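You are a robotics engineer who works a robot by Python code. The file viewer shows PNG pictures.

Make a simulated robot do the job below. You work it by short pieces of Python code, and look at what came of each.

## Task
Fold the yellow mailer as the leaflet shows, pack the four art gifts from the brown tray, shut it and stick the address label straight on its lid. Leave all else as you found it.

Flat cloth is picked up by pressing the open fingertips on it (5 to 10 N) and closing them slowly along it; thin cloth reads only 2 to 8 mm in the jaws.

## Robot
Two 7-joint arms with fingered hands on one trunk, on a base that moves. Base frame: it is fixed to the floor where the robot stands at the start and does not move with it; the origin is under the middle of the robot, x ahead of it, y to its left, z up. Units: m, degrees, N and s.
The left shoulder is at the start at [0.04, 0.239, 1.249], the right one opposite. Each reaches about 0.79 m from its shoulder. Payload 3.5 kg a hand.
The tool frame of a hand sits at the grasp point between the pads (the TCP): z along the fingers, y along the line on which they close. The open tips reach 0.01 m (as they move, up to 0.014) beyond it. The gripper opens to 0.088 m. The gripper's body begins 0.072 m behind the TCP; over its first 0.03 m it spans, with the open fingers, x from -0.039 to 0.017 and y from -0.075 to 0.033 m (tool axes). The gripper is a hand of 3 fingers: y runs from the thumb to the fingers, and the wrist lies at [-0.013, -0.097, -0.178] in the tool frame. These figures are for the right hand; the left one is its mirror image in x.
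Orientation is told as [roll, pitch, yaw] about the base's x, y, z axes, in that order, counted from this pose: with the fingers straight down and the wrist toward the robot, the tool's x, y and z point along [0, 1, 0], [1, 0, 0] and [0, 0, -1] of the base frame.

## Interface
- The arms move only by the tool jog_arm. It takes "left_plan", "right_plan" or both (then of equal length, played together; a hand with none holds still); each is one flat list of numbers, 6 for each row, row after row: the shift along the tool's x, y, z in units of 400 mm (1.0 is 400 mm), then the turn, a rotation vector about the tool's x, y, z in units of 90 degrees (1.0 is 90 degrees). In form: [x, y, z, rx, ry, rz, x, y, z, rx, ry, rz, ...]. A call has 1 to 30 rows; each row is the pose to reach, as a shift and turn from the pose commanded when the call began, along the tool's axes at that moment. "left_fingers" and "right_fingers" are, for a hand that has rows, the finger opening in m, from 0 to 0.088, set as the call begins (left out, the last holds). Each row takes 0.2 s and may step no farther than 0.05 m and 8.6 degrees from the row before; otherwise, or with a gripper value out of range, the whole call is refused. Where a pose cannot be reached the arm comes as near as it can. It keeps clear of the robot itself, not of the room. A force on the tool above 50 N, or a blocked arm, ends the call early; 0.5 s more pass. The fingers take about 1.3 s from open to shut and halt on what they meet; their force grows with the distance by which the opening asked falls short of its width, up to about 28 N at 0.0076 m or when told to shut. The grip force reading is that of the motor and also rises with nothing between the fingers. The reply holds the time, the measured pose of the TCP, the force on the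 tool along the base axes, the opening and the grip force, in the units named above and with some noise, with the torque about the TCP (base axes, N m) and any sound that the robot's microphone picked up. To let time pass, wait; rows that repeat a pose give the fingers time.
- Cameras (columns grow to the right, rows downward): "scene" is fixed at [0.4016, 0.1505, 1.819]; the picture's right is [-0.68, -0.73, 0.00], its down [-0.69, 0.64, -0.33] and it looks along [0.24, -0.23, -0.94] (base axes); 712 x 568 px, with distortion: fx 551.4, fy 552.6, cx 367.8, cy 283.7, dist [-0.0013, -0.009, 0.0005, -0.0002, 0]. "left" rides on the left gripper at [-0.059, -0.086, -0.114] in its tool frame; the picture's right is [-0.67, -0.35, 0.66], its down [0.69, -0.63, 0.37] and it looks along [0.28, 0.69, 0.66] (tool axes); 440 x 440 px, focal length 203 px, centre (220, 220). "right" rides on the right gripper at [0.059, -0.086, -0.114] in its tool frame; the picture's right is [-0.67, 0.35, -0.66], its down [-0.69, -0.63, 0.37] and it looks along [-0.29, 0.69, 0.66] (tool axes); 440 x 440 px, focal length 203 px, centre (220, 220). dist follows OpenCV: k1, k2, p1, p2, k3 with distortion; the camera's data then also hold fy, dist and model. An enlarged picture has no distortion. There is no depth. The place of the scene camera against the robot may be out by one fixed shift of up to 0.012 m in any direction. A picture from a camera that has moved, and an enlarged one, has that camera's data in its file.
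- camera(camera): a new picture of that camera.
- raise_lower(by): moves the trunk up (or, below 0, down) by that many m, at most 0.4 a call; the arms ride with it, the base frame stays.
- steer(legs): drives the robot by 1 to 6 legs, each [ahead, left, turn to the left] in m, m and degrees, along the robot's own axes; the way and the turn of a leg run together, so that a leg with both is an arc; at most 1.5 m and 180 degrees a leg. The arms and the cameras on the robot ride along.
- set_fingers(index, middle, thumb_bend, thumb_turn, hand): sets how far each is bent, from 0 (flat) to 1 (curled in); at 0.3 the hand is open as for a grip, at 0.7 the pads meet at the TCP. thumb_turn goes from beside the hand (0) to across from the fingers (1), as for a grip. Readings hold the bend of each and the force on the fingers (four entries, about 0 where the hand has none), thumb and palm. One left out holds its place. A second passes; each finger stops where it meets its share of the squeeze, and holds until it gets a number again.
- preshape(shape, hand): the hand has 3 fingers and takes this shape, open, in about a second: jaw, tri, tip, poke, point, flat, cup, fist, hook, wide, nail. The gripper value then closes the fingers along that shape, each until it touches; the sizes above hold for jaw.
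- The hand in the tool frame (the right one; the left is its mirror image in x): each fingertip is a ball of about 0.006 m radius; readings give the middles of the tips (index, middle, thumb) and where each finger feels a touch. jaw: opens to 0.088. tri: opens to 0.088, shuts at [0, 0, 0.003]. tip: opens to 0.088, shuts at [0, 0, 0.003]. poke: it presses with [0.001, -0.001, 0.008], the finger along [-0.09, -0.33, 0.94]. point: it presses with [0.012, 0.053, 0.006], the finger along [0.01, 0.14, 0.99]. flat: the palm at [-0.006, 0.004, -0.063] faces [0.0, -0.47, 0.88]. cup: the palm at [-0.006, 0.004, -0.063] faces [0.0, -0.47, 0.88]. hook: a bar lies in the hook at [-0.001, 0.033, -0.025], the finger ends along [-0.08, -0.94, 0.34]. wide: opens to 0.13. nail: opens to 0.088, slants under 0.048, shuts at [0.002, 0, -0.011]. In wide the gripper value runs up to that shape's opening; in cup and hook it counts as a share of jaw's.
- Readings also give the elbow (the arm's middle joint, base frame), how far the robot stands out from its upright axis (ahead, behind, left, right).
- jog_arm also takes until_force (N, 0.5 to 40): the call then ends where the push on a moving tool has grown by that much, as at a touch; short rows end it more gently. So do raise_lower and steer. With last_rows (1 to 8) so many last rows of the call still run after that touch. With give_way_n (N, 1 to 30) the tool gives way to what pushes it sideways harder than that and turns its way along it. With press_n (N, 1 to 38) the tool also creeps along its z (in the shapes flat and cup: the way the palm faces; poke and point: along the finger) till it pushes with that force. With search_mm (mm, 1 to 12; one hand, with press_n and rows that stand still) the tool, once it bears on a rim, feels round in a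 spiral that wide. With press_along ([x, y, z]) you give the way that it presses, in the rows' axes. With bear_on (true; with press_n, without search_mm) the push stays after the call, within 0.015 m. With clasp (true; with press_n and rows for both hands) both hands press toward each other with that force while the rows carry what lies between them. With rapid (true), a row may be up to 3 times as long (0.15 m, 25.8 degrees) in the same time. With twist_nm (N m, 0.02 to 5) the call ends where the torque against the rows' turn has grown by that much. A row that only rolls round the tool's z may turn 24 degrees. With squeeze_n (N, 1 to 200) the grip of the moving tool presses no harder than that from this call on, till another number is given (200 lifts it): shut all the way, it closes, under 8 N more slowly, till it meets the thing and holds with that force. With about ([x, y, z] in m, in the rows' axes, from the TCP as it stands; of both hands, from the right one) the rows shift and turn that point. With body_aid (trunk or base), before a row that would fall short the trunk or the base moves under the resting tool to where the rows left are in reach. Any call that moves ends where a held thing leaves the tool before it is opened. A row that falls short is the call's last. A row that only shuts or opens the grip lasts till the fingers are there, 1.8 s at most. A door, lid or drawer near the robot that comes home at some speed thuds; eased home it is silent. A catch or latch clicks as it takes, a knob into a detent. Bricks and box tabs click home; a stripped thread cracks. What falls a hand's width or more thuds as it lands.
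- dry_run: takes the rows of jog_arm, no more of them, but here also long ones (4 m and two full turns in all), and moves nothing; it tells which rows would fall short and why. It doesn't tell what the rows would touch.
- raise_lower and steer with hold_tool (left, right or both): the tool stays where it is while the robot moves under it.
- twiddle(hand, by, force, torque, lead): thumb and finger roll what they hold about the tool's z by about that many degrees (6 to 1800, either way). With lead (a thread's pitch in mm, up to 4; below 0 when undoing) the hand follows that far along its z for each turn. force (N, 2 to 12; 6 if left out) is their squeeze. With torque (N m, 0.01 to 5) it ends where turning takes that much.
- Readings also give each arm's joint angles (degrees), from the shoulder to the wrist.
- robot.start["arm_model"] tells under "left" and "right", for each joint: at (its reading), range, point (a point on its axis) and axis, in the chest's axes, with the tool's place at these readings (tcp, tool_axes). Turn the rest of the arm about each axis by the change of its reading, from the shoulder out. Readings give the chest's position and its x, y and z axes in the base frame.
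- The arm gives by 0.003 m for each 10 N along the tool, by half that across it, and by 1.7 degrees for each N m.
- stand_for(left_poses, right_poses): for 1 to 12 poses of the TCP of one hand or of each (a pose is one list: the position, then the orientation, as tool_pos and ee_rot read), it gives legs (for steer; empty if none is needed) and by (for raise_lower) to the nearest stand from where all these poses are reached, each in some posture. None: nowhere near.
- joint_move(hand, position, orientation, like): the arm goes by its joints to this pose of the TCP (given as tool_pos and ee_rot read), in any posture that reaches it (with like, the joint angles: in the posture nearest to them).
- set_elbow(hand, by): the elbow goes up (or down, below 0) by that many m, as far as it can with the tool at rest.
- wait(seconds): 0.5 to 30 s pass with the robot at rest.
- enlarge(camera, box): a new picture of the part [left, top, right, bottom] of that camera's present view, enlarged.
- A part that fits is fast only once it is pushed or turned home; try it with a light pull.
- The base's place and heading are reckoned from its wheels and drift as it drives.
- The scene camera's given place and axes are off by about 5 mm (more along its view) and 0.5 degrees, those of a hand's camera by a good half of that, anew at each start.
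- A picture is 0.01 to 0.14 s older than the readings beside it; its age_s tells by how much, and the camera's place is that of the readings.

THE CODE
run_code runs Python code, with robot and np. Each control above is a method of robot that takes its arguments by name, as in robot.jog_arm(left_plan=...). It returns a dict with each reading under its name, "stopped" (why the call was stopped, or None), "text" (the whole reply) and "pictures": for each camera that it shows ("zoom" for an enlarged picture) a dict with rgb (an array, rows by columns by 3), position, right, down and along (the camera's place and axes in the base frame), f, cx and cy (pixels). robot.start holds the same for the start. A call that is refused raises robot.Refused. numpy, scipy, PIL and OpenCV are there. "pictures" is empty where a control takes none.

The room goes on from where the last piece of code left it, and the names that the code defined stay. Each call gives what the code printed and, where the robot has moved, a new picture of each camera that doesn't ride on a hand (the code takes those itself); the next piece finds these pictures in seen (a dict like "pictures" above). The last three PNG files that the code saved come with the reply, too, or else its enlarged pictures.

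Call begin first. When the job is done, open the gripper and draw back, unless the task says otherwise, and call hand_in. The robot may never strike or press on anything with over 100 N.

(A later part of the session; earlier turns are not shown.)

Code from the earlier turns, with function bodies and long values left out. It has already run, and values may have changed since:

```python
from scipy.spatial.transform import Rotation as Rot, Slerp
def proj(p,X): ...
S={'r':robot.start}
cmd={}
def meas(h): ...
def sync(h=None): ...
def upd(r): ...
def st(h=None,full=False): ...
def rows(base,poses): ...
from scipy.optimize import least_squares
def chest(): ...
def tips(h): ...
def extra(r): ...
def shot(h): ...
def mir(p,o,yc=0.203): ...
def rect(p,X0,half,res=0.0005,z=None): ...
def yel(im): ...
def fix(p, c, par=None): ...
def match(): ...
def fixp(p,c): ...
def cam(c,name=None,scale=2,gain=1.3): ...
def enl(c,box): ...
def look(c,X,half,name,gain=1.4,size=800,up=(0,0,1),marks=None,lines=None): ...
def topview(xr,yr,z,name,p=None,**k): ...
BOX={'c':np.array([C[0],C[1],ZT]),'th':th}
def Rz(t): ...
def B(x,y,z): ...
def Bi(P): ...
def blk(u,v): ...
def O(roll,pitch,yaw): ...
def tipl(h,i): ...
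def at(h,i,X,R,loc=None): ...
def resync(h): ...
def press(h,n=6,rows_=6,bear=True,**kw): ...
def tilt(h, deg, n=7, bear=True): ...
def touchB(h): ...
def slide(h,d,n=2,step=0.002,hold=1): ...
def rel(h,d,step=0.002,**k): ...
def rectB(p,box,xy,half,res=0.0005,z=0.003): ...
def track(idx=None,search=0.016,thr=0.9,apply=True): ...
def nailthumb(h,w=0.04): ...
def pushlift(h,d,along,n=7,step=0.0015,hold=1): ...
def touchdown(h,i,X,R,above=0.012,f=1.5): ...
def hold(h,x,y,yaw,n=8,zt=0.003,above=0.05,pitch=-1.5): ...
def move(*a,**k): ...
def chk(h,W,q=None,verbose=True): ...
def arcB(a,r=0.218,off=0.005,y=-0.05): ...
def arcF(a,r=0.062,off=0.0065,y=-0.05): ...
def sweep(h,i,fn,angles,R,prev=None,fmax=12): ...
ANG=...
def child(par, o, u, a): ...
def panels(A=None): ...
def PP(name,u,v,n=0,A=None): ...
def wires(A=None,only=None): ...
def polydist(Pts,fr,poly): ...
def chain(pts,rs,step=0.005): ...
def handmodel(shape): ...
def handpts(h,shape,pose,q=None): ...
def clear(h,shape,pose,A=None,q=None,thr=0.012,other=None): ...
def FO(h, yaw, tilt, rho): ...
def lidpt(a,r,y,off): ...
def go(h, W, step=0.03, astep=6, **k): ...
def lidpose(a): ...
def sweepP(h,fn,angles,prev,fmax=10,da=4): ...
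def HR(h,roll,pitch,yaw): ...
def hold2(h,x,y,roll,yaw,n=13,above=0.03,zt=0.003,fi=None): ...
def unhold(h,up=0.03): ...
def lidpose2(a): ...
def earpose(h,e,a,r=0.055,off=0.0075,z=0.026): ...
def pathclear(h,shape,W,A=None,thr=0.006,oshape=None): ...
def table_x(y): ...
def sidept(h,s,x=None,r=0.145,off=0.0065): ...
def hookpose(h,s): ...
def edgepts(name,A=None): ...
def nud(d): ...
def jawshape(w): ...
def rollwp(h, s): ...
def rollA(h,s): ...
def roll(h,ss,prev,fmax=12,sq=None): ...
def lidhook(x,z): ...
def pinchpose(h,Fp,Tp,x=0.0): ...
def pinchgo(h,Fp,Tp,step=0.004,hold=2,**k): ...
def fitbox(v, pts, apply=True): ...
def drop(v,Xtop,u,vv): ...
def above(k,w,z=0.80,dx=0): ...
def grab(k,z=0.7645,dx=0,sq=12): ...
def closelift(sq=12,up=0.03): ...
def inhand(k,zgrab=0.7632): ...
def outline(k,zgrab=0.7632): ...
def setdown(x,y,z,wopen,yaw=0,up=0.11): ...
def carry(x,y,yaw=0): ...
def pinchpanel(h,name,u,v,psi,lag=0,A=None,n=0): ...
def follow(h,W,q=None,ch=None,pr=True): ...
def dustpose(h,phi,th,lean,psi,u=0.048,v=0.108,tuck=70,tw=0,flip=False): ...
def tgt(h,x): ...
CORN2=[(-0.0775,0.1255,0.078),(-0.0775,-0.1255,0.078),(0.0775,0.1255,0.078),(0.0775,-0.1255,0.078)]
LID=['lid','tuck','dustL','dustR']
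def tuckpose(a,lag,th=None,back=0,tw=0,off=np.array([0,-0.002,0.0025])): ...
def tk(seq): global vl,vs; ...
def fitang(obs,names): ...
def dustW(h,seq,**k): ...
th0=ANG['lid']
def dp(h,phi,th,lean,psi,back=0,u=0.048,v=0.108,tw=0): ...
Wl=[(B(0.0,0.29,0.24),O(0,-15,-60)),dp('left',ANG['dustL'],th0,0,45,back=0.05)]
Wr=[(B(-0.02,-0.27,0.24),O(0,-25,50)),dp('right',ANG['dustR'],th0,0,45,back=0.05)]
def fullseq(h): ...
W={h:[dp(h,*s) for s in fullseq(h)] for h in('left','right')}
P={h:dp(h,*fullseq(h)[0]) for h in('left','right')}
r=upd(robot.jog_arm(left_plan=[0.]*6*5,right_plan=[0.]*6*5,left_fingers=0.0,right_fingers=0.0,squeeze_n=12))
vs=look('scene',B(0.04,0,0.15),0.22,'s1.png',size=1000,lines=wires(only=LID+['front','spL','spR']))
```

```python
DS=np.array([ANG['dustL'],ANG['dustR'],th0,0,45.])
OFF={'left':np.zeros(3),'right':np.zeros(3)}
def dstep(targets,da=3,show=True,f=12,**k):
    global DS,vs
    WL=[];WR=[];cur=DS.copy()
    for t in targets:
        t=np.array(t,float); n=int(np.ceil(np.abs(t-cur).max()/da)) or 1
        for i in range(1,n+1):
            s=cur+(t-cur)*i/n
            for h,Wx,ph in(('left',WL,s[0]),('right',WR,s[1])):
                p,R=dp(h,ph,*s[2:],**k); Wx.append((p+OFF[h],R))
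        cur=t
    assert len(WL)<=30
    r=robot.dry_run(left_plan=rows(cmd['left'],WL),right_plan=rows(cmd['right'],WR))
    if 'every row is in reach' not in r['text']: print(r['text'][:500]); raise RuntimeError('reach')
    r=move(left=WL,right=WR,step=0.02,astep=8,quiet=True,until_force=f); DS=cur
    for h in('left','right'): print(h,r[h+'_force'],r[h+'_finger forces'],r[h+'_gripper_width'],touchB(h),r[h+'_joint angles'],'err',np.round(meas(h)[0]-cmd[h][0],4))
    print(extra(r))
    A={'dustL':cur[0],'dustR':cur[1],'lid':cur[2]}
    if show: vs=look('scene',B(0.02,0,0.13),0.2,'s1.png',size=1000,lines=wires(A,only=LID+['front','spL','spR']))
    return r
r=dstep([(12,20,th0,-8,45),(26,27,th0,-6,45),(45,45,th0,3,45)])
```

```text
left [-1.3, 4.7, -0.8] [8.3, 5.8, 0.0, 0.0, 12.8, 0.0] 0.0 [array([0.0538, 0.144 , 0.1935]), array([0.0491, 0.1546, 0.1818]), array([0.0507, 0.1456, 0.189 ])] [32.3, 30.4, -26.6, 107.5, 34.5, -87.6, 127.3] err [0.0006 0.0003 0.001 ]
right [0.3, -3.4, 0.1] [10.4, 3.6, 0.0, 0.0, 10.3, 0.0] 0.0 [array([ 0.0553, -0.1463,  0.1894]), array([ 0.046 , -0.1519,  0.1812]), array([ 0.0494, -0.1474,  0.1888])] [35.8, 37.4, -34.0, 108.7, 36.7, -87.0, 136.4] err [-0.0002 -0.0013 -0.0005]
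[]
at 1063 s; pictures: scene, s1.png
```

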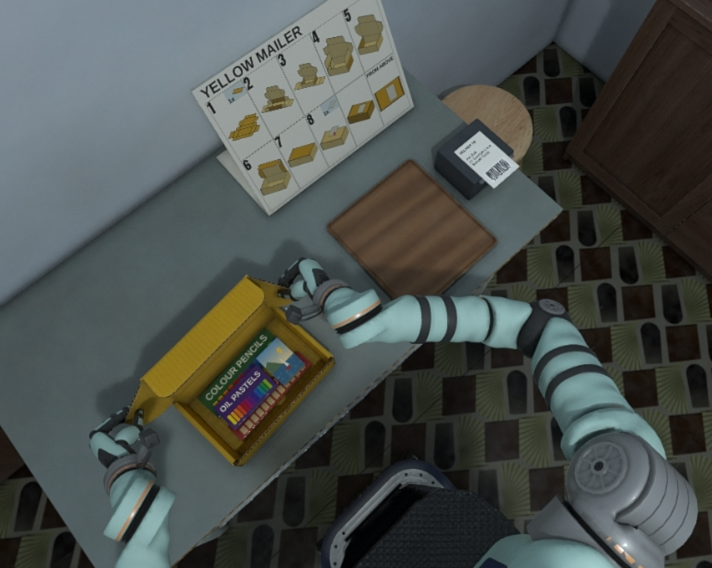

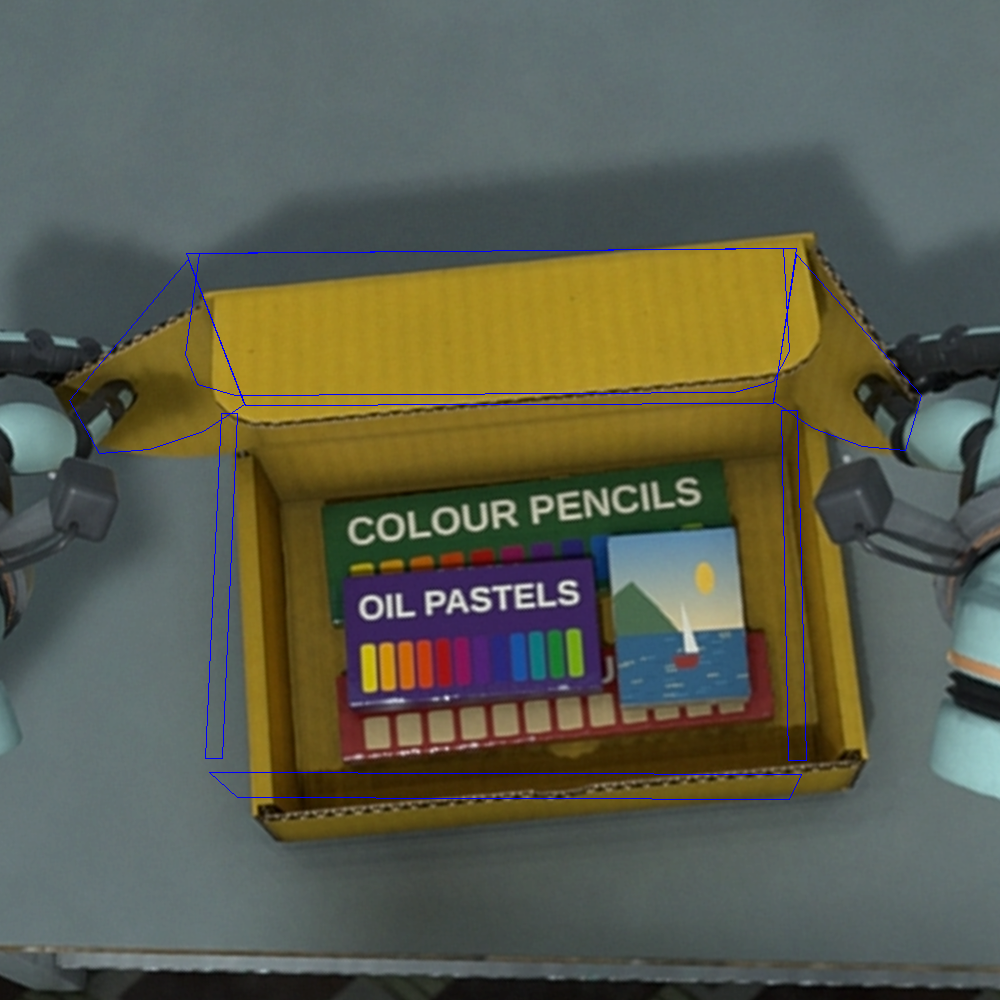

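```python
BOXP=dict(c=BOX['c'].copy(),th=BOX['th'])   # frame of the pinch path
def fitall(obs,names,x0=None):
    # fits box pose + given angles; leaves BOX as it was, returns the fit
    keep=dict(c=BOX['c'].copy(),th=BOX['th'])
    def f(x):
        BOX['c']=np.array([x[0],x[1],0.749]); BOX['th']=np.radians(x[2]); A=dict(zip(names,x[3:])); out=[]
        for v,pt,px in obs:
            X=PP(*pt,A) if isinstance(pt[0],str) else B(*pt)
            if v is None: out.append(X-px)
            else: out.append((np.array(proj(v,X))-px)/v['f']*np.linalg.norm(X-v['position']))
        return np.concatenate(out)
    s=least_squares(f,[*keep['c'][:2],np.degrees(keep['th'])]+(x0 or [ANG[n] for n in names]),x_scale=[.01,.01,3]+[5]*len(names))
    BOX.update(keep); A={n:round(float(a),1) for n,a in zip(names,s.x[3:])}
    print('box',s.x[:3].round(4),A,'res',(s.fun*1000).round(1)); return dict(c=np.array([*s.x[:2],0.749]),th=np.radians(s.x[2])),A
def pinchpt(h):
    T=tips(h); return (0.65*T[0]+0.35*T[1]+T[2])/2
ob=[(vs,c,u) for c,u in zip(CORN2[:3],[(253,818),(868,757),(236,456)])]+[(vs,('lid',.151,.113,0),(204,294)),(vs,('lid',.151,-.113,0),(813,234)),
 (None,('dustL',.048,.108,0),pinchpt('left')),(None,('dustR',.048,.108,0),pinchpt('right'))]
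bx,A=fitall(ob,['lid','dustL','dustR'],[0,25,55])
for h in('left','right'): print(S['r'][h+'_fingertips'],S['r'][h+'_torque'])
```

```text
box [0.6593 0.1828 4.797 ] {'lid': -4.4, 'dustL': 16.7, 'dustR': 60.7} res [ 1.  -1.2  0.4  0.7 -0.2 -0.2  0.6 -0.8  0.8 -0.5 -1.4  3.1 -2.4 -0.6 -0.5  1.5]
[[-0.008, 0.0003, 0.003], [0.0081, 0.0047, 0.0032], [0.0003, -0.0079, 0.0025]] [0.06, 0.0, -0.07]
[[0.0054, 0.0027, 0.0038], [-0.0083, 0.0021, 0.0036], [0.0013, -0.0076, 0.0017]] [-0.01, -0.01, -0.05]
at 1063 s; pictures: none, as the robot has not moved
```

```python
r=upd(robot.jog_arm(left_plan=[0.]*6*5,right_plan=[0.]*6*5,left_fingers=0.0,right_fingers=0.0,squeeze_n=26))
for h in('left','right'): st(h,True); print(r[h+'_torque'])
vs=look('scene',B(0.02,0,0.13),0.2,'s1.png',size=1000,lines=wires({'dustL':45,'dustR':45},only=LID+['front','spL','spR']))
```

```text
left pos [0.7214 0.3479 0.9386] rot [-43.4, 4.0, 42.6] F [-0.9, 4.3, -2.5] w 0.0 gf 25.9 ff [15.8, 10.3, 0.0, 0.1, 25.5, 0.1]
    joints [32.2, 30.4, -26.6, 107.6, 34.4, -87.5, 127.4] elbow [0.3585, 0.5639, 0.9724] tips [[-0.005, 0.0009, 0.0035], [0.0081, 0.0047, 0.0032], [0.0017, -0.0068, 0.0015]]
[0.05, -0.01, -0.07]
right pos [0.7174 0.0476 0.9377] rot [43.1, 4.1, -43.7] F [0.9, -3.4, -0.5] w 0.0 gf 26.2 ff [19.0, 8.5, 0.0, 0.0, 24.2, 0.0]
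    joints [35.8, 37.3, -34.0, 108.8, 36.7, -87.2, 136.5] elbow [0.3689, -0.1933, 1.001] tips [[0.0047, 0.0017, 0.0032], [-0.0091, 0.0016, 0.0027], [0.0013, -0.0063, 0.0022]]
[-0.05, 0.0, -0.08]
at 1064 s; pictures: scene, s1.png
```

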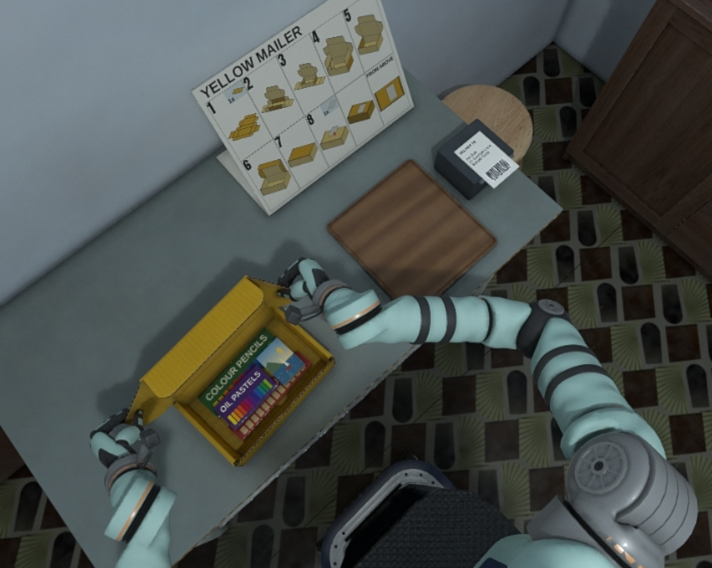

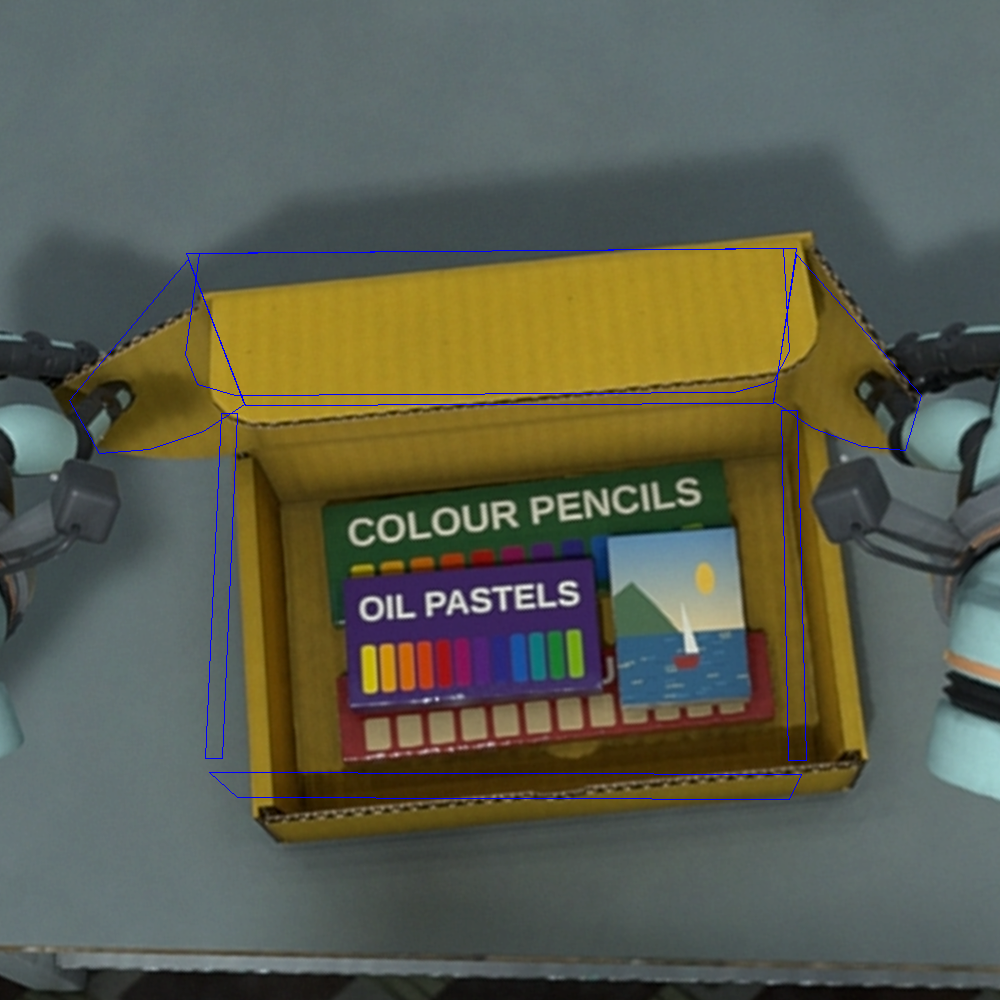

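```python
BOX.update(bx); 
def hp(h,phi,th,lag,lean,psi,u=0.048,v=0.108):
    X=PP('dustL' if h=='left' else 'dustR',u,v,0,{'dustL':phi,'dustR':phi,'lid':th})
    _,R=dp(h,phi-lag,th,lean,psi); return (X-R@np.array([0,-0.002,0.0025]),R)
HS={'left':np.array([16.7,-4.4,-23,3,45.]),'right':np.array([60.7,-4.4,10,3,45.])}
for h in HS:
    p,R=hp(h,*HS[h]); print(h,np.round(cmd[h][0]-p,4),np.degrees(Rot.from_matrix(cmd[h][1]@R.T).as_rotvec()).round(1))
def hstep(tl,tr,n=None,show=True,f=12,fade=1.0):
    global vs
    T={'left':tl,'right':tr}; W={}
    n=n or int(np.ceil(max(np.abs(np.array(T[h],float)-HS[h]).max() for h in T if T[h] is not None)/3)) or 1
    for h in T:
        if T[h] is None: continue
        p0,R0=hp(h,*HS[h]); dp0=cmd[h][0]-p0; dr=Rot.from_matrix(cmd[h][1]@R0.T).as_rotvec(); W[h]=[]
        for i in range(1,n+1):
            p,R=hp(h,*(HS[h]+(np.array(T[h],float)-HS[h])*i/n)); k=1-fade*i/n
            W[h].append((p+k*dp0,Rot.from_rotvec(k*dr).as_matrix()@R))
    r=robot.dry_run(**{h+'_plan':rows(cmd[h],W[h]) for h in W})
    if 'every row is in reach' not in r['text']: print(r['text'][:600]); raise RuntimeError('reach')
    r=move(**W,step=0.02,astep=8,quiet=True,until_force=f)
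    for h in W: HS[h]=np.array(T[h],float)
    for h in('left','right'): print(h,r[h+'_force'],r[h+'_torque'],r[h+'_finger forces'],'pinch',Bi(pinchpt(h)),r[h+'_joint angles'])
    print(extra(r))
    A={'dustL':HS['left'][0],'dustR':HS['right'][0],'lid':HS['left'][1]}
    if show: vs=look('scene',B(0.02,0,0.13),0.2,'s1.png',size=1000,lines=wires(A,only=LID+['front','spL','spR']))
    return r
r=hstep((45,-4.4,-20,0,45),None)
```

```text
left [ 0.001  -0.0021  0.0009] [ 0.4 -1.9 -0.2]
right [ 0.0006  0.0008 -0.0016] [ 0.5 -1.9  0.2]
left [-0.6, 3.0, -1.5] [0.06, -0.05, -0.07] [15.6, 12.1, 0.0, 0.0, 26.4, 0.0] pinch [0.0535 0.1451 0.1884] [31.7, 10.4, -26.4, 106.1, 17.4, -119.7, 152.1]
right [2.3, -1.6, 0.3] [-0.05, -0.02, -0.04] [18.1, 8.1, 0.0, 0.1, 24.0, 0.0] pinch [ 0.0467 -0.1359  0.1875] [35.8, 37.3, -34.0, 108.8, 36.8, -87.2, 136.5]
[]
at 1067 s; pictures: scene, s1.png
```

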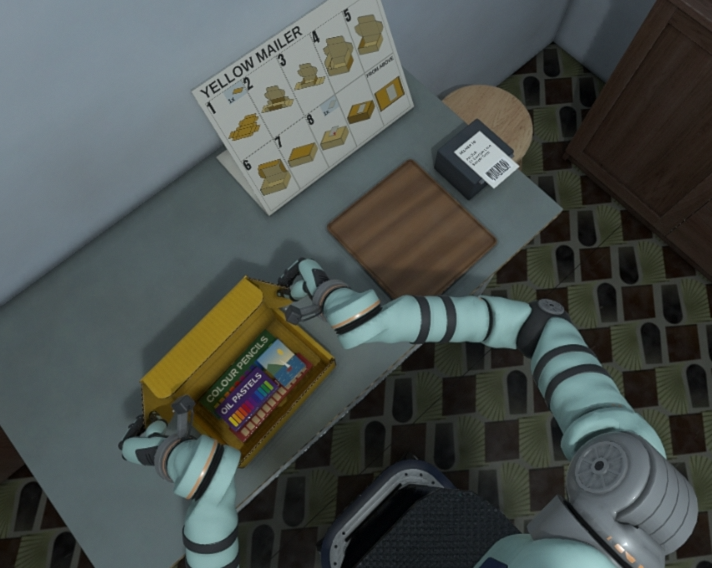

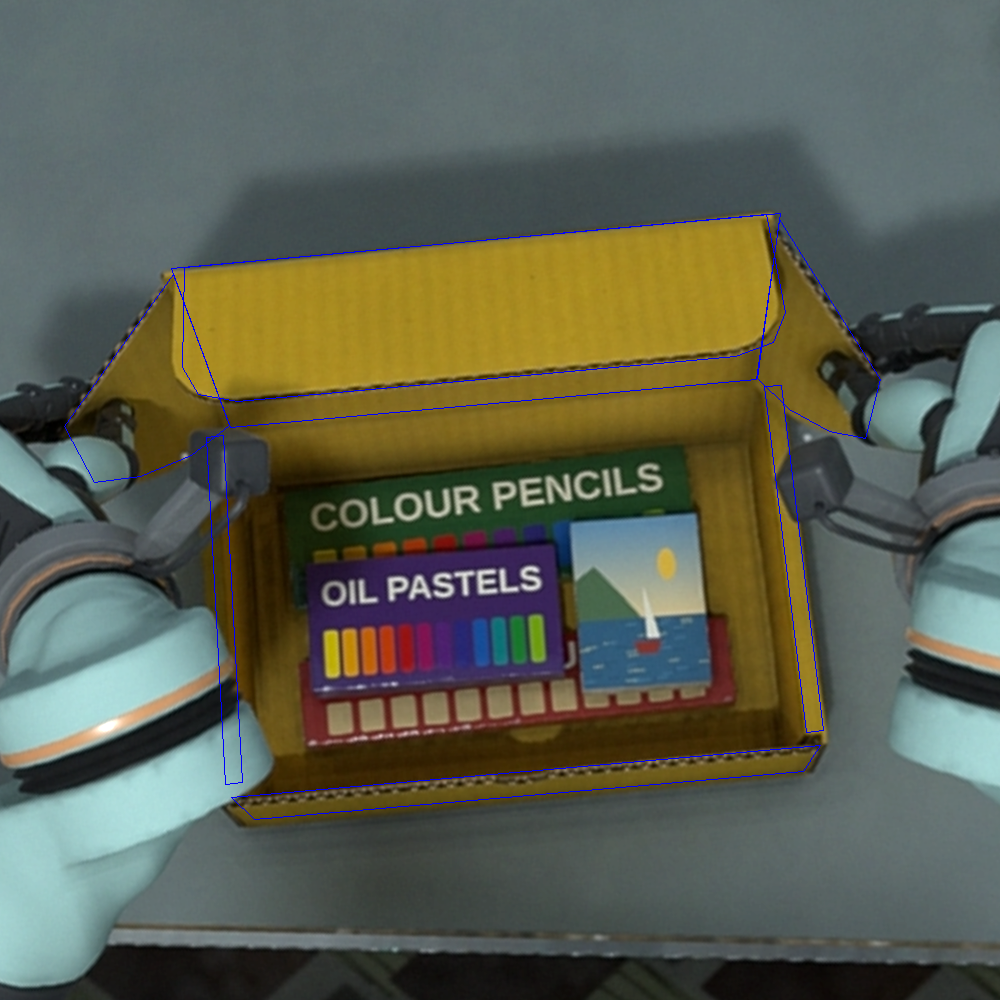

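```python
def hstep(tl,tr,n=None,show=True,f=12,fade=1.0,box=None,uv={}):
    global vs
    T={'left':tl,'right':tr}; W={}; b0=dict(c=BOX['c'].copy(),th=BOX['th']); b1=box or b0
    n=n or int(np.ceil(max(np.abs(np.array(T[h],float)-HS[h]).max() for h in T if T[h] is not None)/3)) or 1
    for h in T:
        if T[h] is None: continue
        BOX.update(b0); p0,R0=hp(h,*HS[h]); dp0=cmd[h][0]-p0; dr=Rot.from_matrix(cmd[h][1]@R0.T).as_rotvec(); W[h]=[]
        for i in range(1,n+1):
            BOX['c']=b0['c']+(b1['c']-b0['c'])*i/n; BOX['th']=b0['th']+(b1['th']-b0['th'])*i/n
            p,R=hp(h,*(HS[h]+(np.array(T[h],float)-HS[h])*i/n)); k=1-fade*i/n
            W[h].append((p+k*dp0,Rot.from_rotvec(k*dr).as_matrix()@R))
    BOX.update(b0)
    r=robot.dry_run(**{h+'_plan':rows(cmd[h],W[h]) for h in W})
    if 'every row is in reach' not in r['text']: print(r['text'][:600]); raise RuntimeError('reach')
    r=move(**W,step=0.02,astep=8,quiet=True,until_force=f); BOX.update(b1)
    for h in W: HS[h]=np.array(T[h],float)
    for h in('left','right'): print(h,r[h+'_force'],r[h+'_torque'],r[h+'_finger forces'],'pinch',Bi(pinchpt(h)),r[h+'_joint angles'])
    print(extra(r))
    A={'dustL':HS['left'][0],'dustR':HS['right'][0],'lid':HS['left'][1]}
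    if show: vs=look('scene',B(0.02,0,0.13),0.2,'s1.png',size=1000,lines=wires(A,only=LID+['front','spL','spR']))
    return r
r=hstep((75,-3,-2,8,45),(75,-3,6,10,45),n=14,box=dict(c=np.array([0.668,0.195,0.749]),th=np.radians(0.0)))
```

```text
left [0.0, 3.4, -1.1] [0.08, -0.05, 0.0] [18.0, 8.6, 0.0, 0.0, 23.8, 0.0] pinch [0.0393 0.124  0.1878] [32.6, 6.8, -24.3, 103.5, 17.2, -119.3, 154.2]
right [1.1, -2.5, 0.2] [-0.04, -0.05, -0.06] [18.7, 9.9, 0.1, 0.0, 25.1, 0.1] pinch [ 0.0383 -0.1264  0.1882] [33.5, 18.8, -27.5, 107.8, 30.1, -112.7, 151.5]
[]
at 1070 s; pictures: scene, s1.png
```

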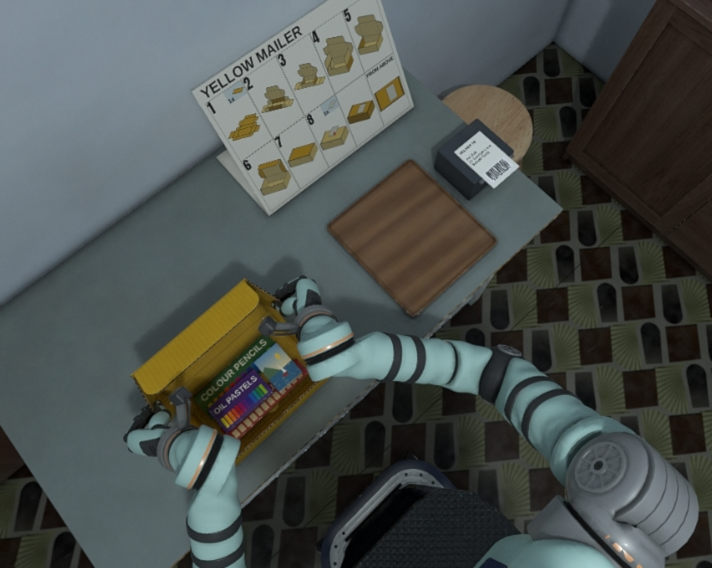

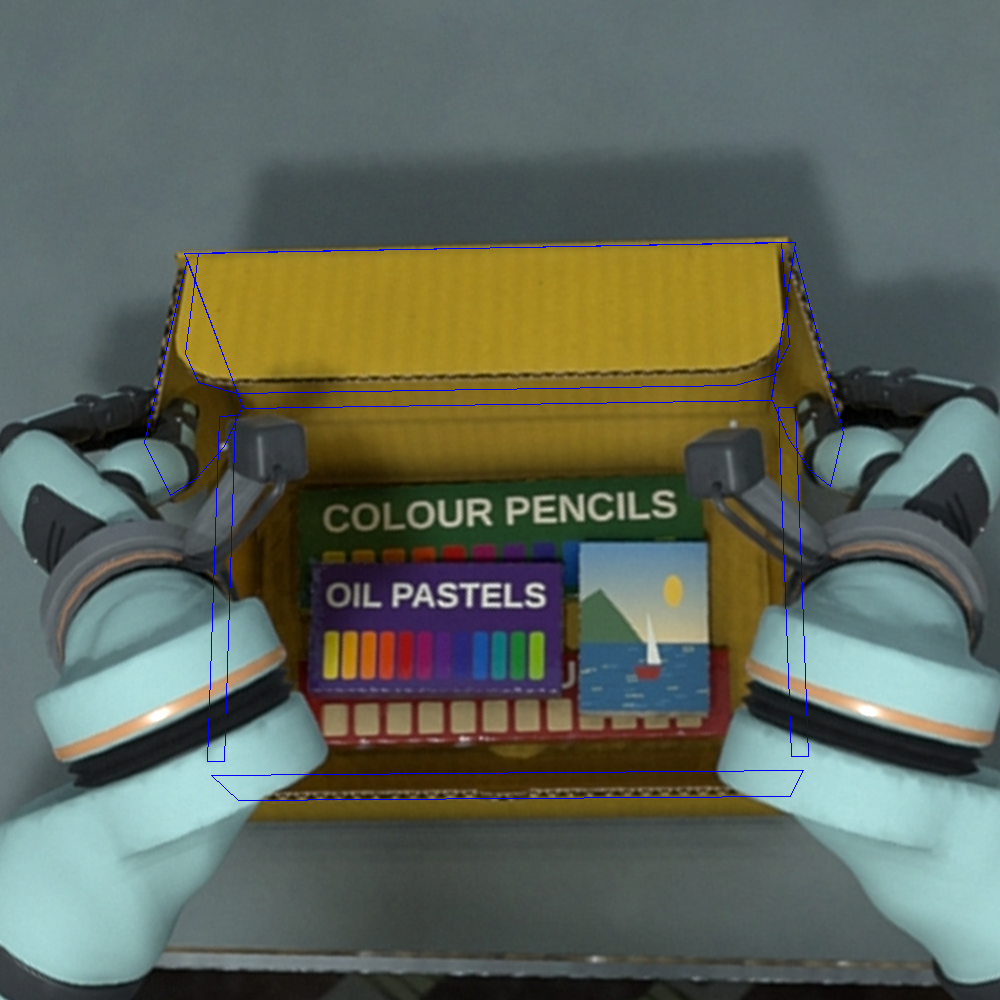

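```python
r=hstep((97,-3,4,20,45),(97,-3,2,20,45),n=10)
A={'dustL':97,'dustR':97,'lid':-3}
vl=look('left',B(0.06,0.113,0.11),0.07,'l1.png',size=700,gain=2,lines=wires(A,only=LID+['spL']))
vr=look('right',B(0.06,-0.113,0.11),0.07,'r1.png',size=700,gain=2,lines=wires(A,only=LID+['spR']))
```

```text
left [0.5, 9.1, -0.9] [0.59, 0.06, 0.29] [23.1, 16.1, 0.0, 0.0, 30.2, 0.0] pinch [0.0388 0.1091 0.1883] [33.4, -0.6, -20.8, 100.4, 14.7, -123.1, 162.8]
right [-1.4, -7.7, 0.7] [-0.44, 0.06, -0.28] [22.1, 14.9, 0.0, 0.0, 29.3, 0.0] pinch [ 0.035  -0.11    0.1876] [33.5, 0.6, -21.1, 100.9, 16.2, -124.9, 164.7]
[]
at 1072 s; pictures: scene, s1.png, l1.png, r1.png
```

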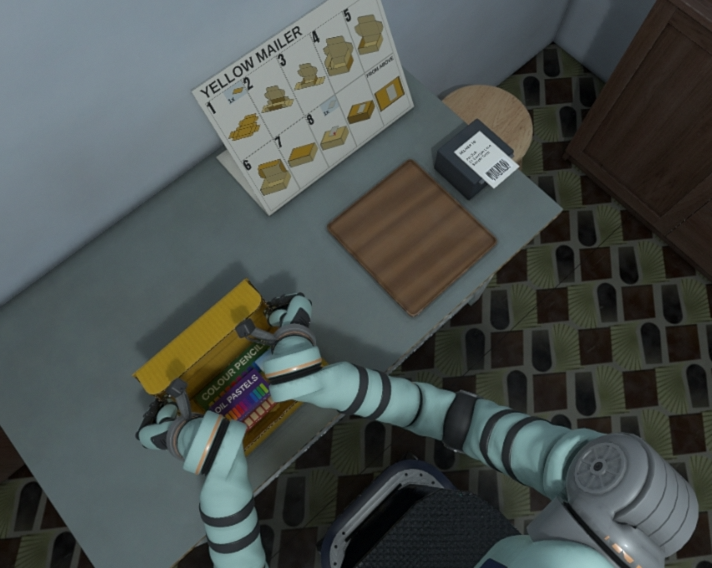

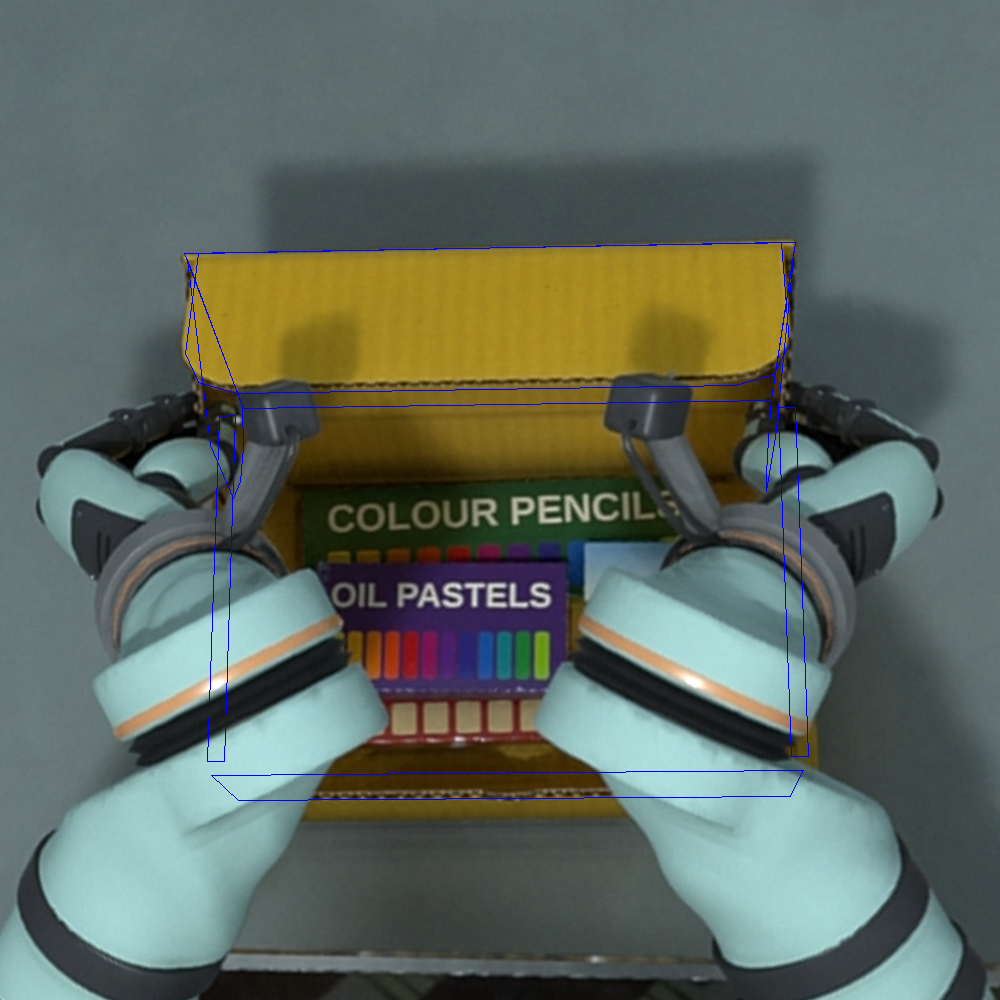

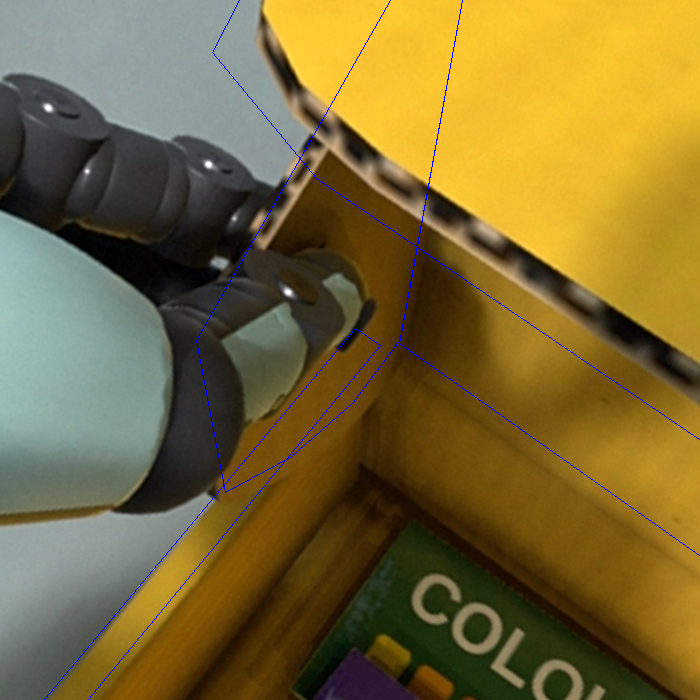

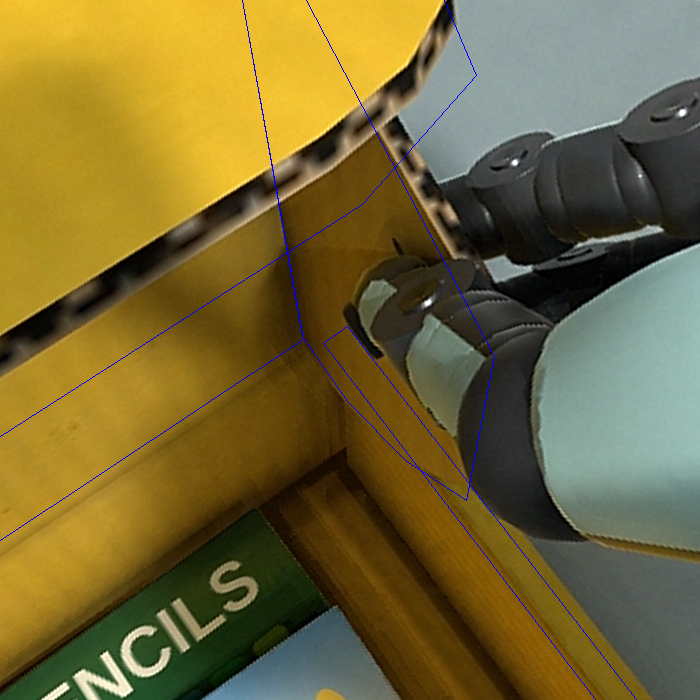

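```python
r=upd(robot.jog_arm(left_plan=[0.]*6*3,right_plan=[0.]*6*3,left_fingers=0.0,right_fingers=0.0,squeeze_n=12))
for h in('left','right'): print(h,r[h+'_force'],r[h+'_torque'],r[h+'_finger forces'],touchB(h))
r=hstep((97,-3,4,15,43),(97,-3,4,15,43),n=4)
for h in('left','right'): print(touchB(h))
```

```text
left [0.3, 5.9, -0.7] [0.05, 0.11, 0.23] [16.9, 3.9, 0.0, 0.0, 14.6, 0.0] [array([0.0471, 0.1071, 0.1927]), array([0.0329, 0.107 , 0.1782]), array([0.0389, 0.1038, 0.1913])]
right [-1.1, -5.7, -0.4] [-0.2, 0.05, -0.19] [13.1, 6.7, 0.0, 0.1, 13.6, 0.1] [array([ 0.04  , -0.1127,  0.1884]), array([ 0.0323, -0.112 ,  0.1779]), array([ 0.0213, -0.1068,  0.2026])]
left [-1.3, 3.4, -0.1] [0.05, 0.02, 0.08] [10.8, 3.8, 0.0, 0.1, 11.1, 0.0] pinch [0.0366 0.1054 0.1881] [33.7, -1.5, -23.1, 98.5, 9.9, -123.8, 165.6]
right [1.1, -3.4, 1.3] [-0.09, 0.02, -0.08] [10.4, 4.8, 0.0, 0.0, 11.7, 0.1] pinch [ 0.0352 -0.1083  0.1873] [33.6, 0.7, -23.5, 99.8, 12.7, -124.7, 166.2]
[]
[array([0.0419, 0.1077, 0.189 ]), array([0.031 , 0.1059, 0.1814]), array([0.0357, 0.1041, 0.1898])]
[array([ 0.039 , -0.1105,  0.1888]), array([ 0.0306, -0.1095,  0.1801]), array([ 0.0347, -0.1061,  0.1897])]
at 1075 s; pictures: scene, s1.png
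```

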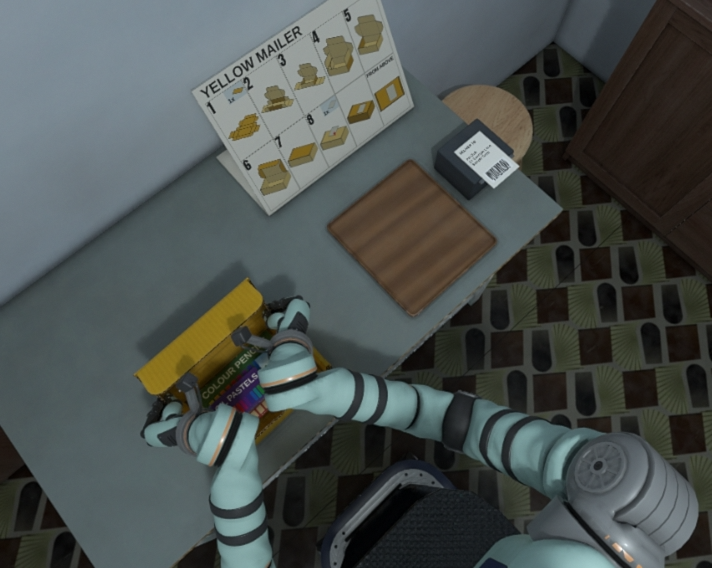

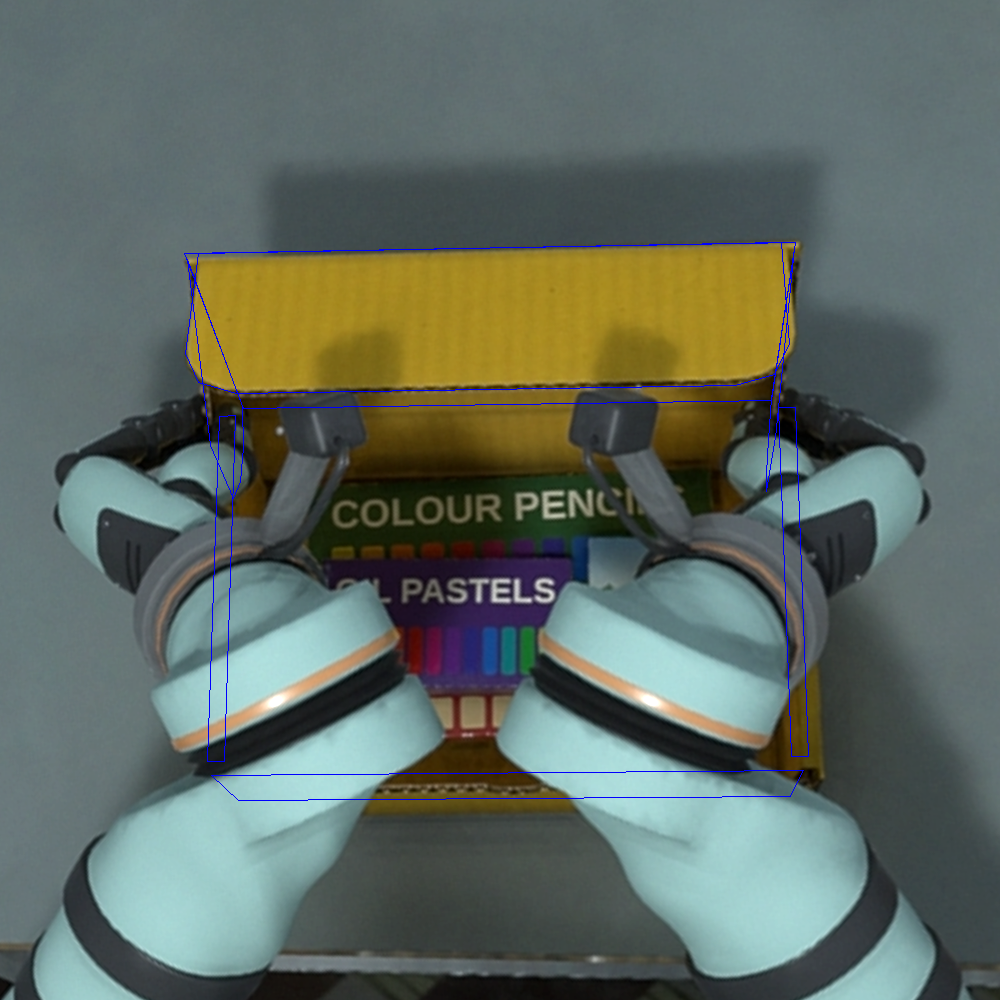

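```python
BOX['c']=np.array([0.661,0.193,0.749])
hp.__defaults__=(0.047,0.106)
HS['left']=np.array([98,-5.9,5,15,45.5]); HS['right']=np.array([96,-5.9,3,15,45.5])
for h in HS:
    p,R=hp(h,*HS[h]); print(h,np.round(cmd[h][0]-p,4),np.degrees(Rot.from_matrix(cmd[h][1]@R.T).as_rotvec()).round(1))
SQ=[(96,-5.9,4,15,45.5),(95,10,4,16,46),(95,25,4,17,48),(95,35,4,17,50),(95,45,4,17,53)]
res={h:[hp(h,*s) for s in SQ] for h in HS}; qq={h:follow(h,res[h],pr=(h=='right')) for h in HS}
for i,s in enumerate(SQ):
    A={'dustL':s[0],'dustR':s[0],'lid':s[1]}
    oth=handpts('left','shut',res['left'][i],q=qq['left'][i][0])
    print(s,[c for c in clear('right','shut',res['right'][i],A,q=qq['right'][i][0],thr=0.025,other=oth) if c[2] not in('dustR',)])
r=robot.dry_run(**{h+'_plan':rows(cmd[h],res[h]) for h in HS}); print(r['text'][:500])
```

```text
left [0.0003 0.0027 0.0001] [ 0.1 -5.4 -0. ]
right [0.0005 0.0029 0.    ] [-0.1 -5.4  0. ]
[0.704 0.082 0.939] [  35.   -1.  -19.   98.   17. -129.  163.] 0.0 0.0 margin 9
[0.674 0.082 0.924] [  25.    8.  -32.  108.    4. -113.  169.] 0.0 0.0 margin 3
[0.651 0.081 0.904] [ 13.   8. -35. 109. -22. -91. 170.] 0.0 0.0 margin 2
[0.639 0.081 0.888] [  4.   1. -31. 105. -45. -70. 170.] 0.0 0.0 margin 2
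[0.63  0.081 0.87 ] [ -9. -21. -14.  99. -86. -34. 170.] 0.0003 1.0 margin 2
(96, -5.9, 4, 15, 45.5) [(16, 'wrist', 'o_wrist'), (17, 'thumb', 'tuck'), (24, 'arm', 'o_wrist'), (24, 'wrist', 'o_arm'), (32, 'arm', 'o_arm')]
(95, 10, 4, 16, 46) [(17, 'thumb', 'tuck'), (30, 'wrist', 'o_wrist')]
(95, 25, 4, 17, 48) [(15, 'thumb', 'tuck')]
(95, 35, 4, 17, 50) [(13, 'thumb', 'tuck')]
(95, 45, 4, 17, 53) [(10, 'thumb', 'tuck')]
left hand would fall short: row 5 (row 5: joint 7 at its end (1 is at the shoulder); short by 0.01 m and 4.0 degrees; another posture of the arm reaches the last pose; with body_aid the robot looks for a place from which the rows are in reach)
right hand would fall short: row 5 (row 5: joint 7 at its end (1 is at the shoulder); short by 0.006 m and 2.0 degrees; another posture of the arm reaches the last pose; with body_aid the robot looks for a place from which the rows are in reach)
left finge
at 1075 s; pictures: scene
```

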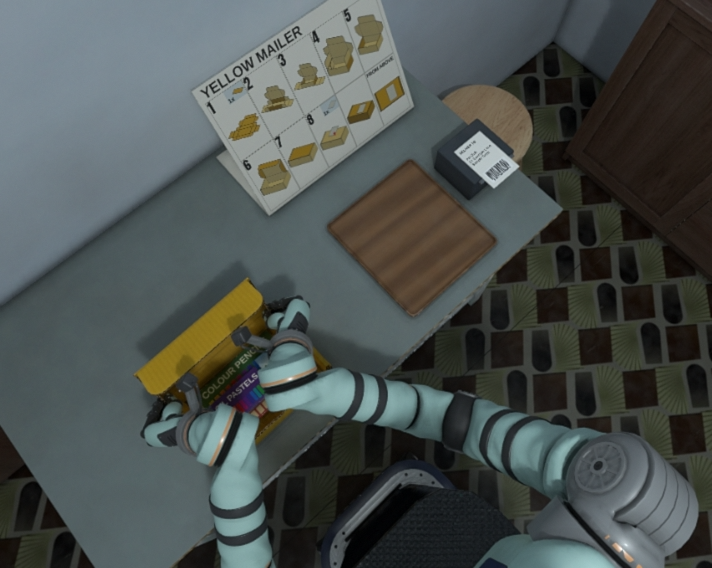

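```python
HS['left'][4]=40.1; HS['right'][4]=40.1; BOX['c']=np.array([0.661,0.1945,0.749])
r=hstep((96,24,4,16,47),(96,24,4,16,47),n=14)
A={'dustL':96,'dustR':96,'lid':24}
vl=look('left',B(0.05,0.113,0.09),0.06,'l1.png',size=700,gain=2.2,lines=wires(A,only=['dustL','spL']))
vr=look('right',B(0.05,-0.113,0.09),0.06,'r1.png',size=700,gain=2.2,lines=wires(A,only=['dustR','spR']))
```

```text
>> heard: click, click, click, click, click, click
left [-2.1, 2.8, 4.9] [0.04, -0.01, 0.13] [10.0, 4.3, 0.0, 0.1, 11.4, 0.1] pinch [-0.0069  0.1059  0.1568] [14.9, 4.7, -36.7, 106.2, -22.9, -94.9, 173.2]
right [-1.8, -3.8, 3.2] [-0.06, -0.04, -0.13] [11.0, 4.7, 0.1, 0.0, 12.4, 0.0] pinch [-0.0088 -0.108   0.1565] [14.3, 7.0, -36.1, 108.0, -21.4, -94.0, 172.3]
['heard: click, click, click, click, click, click']
at 1078 s; pictures: scene, s1.png, l1.png, r1.png
```

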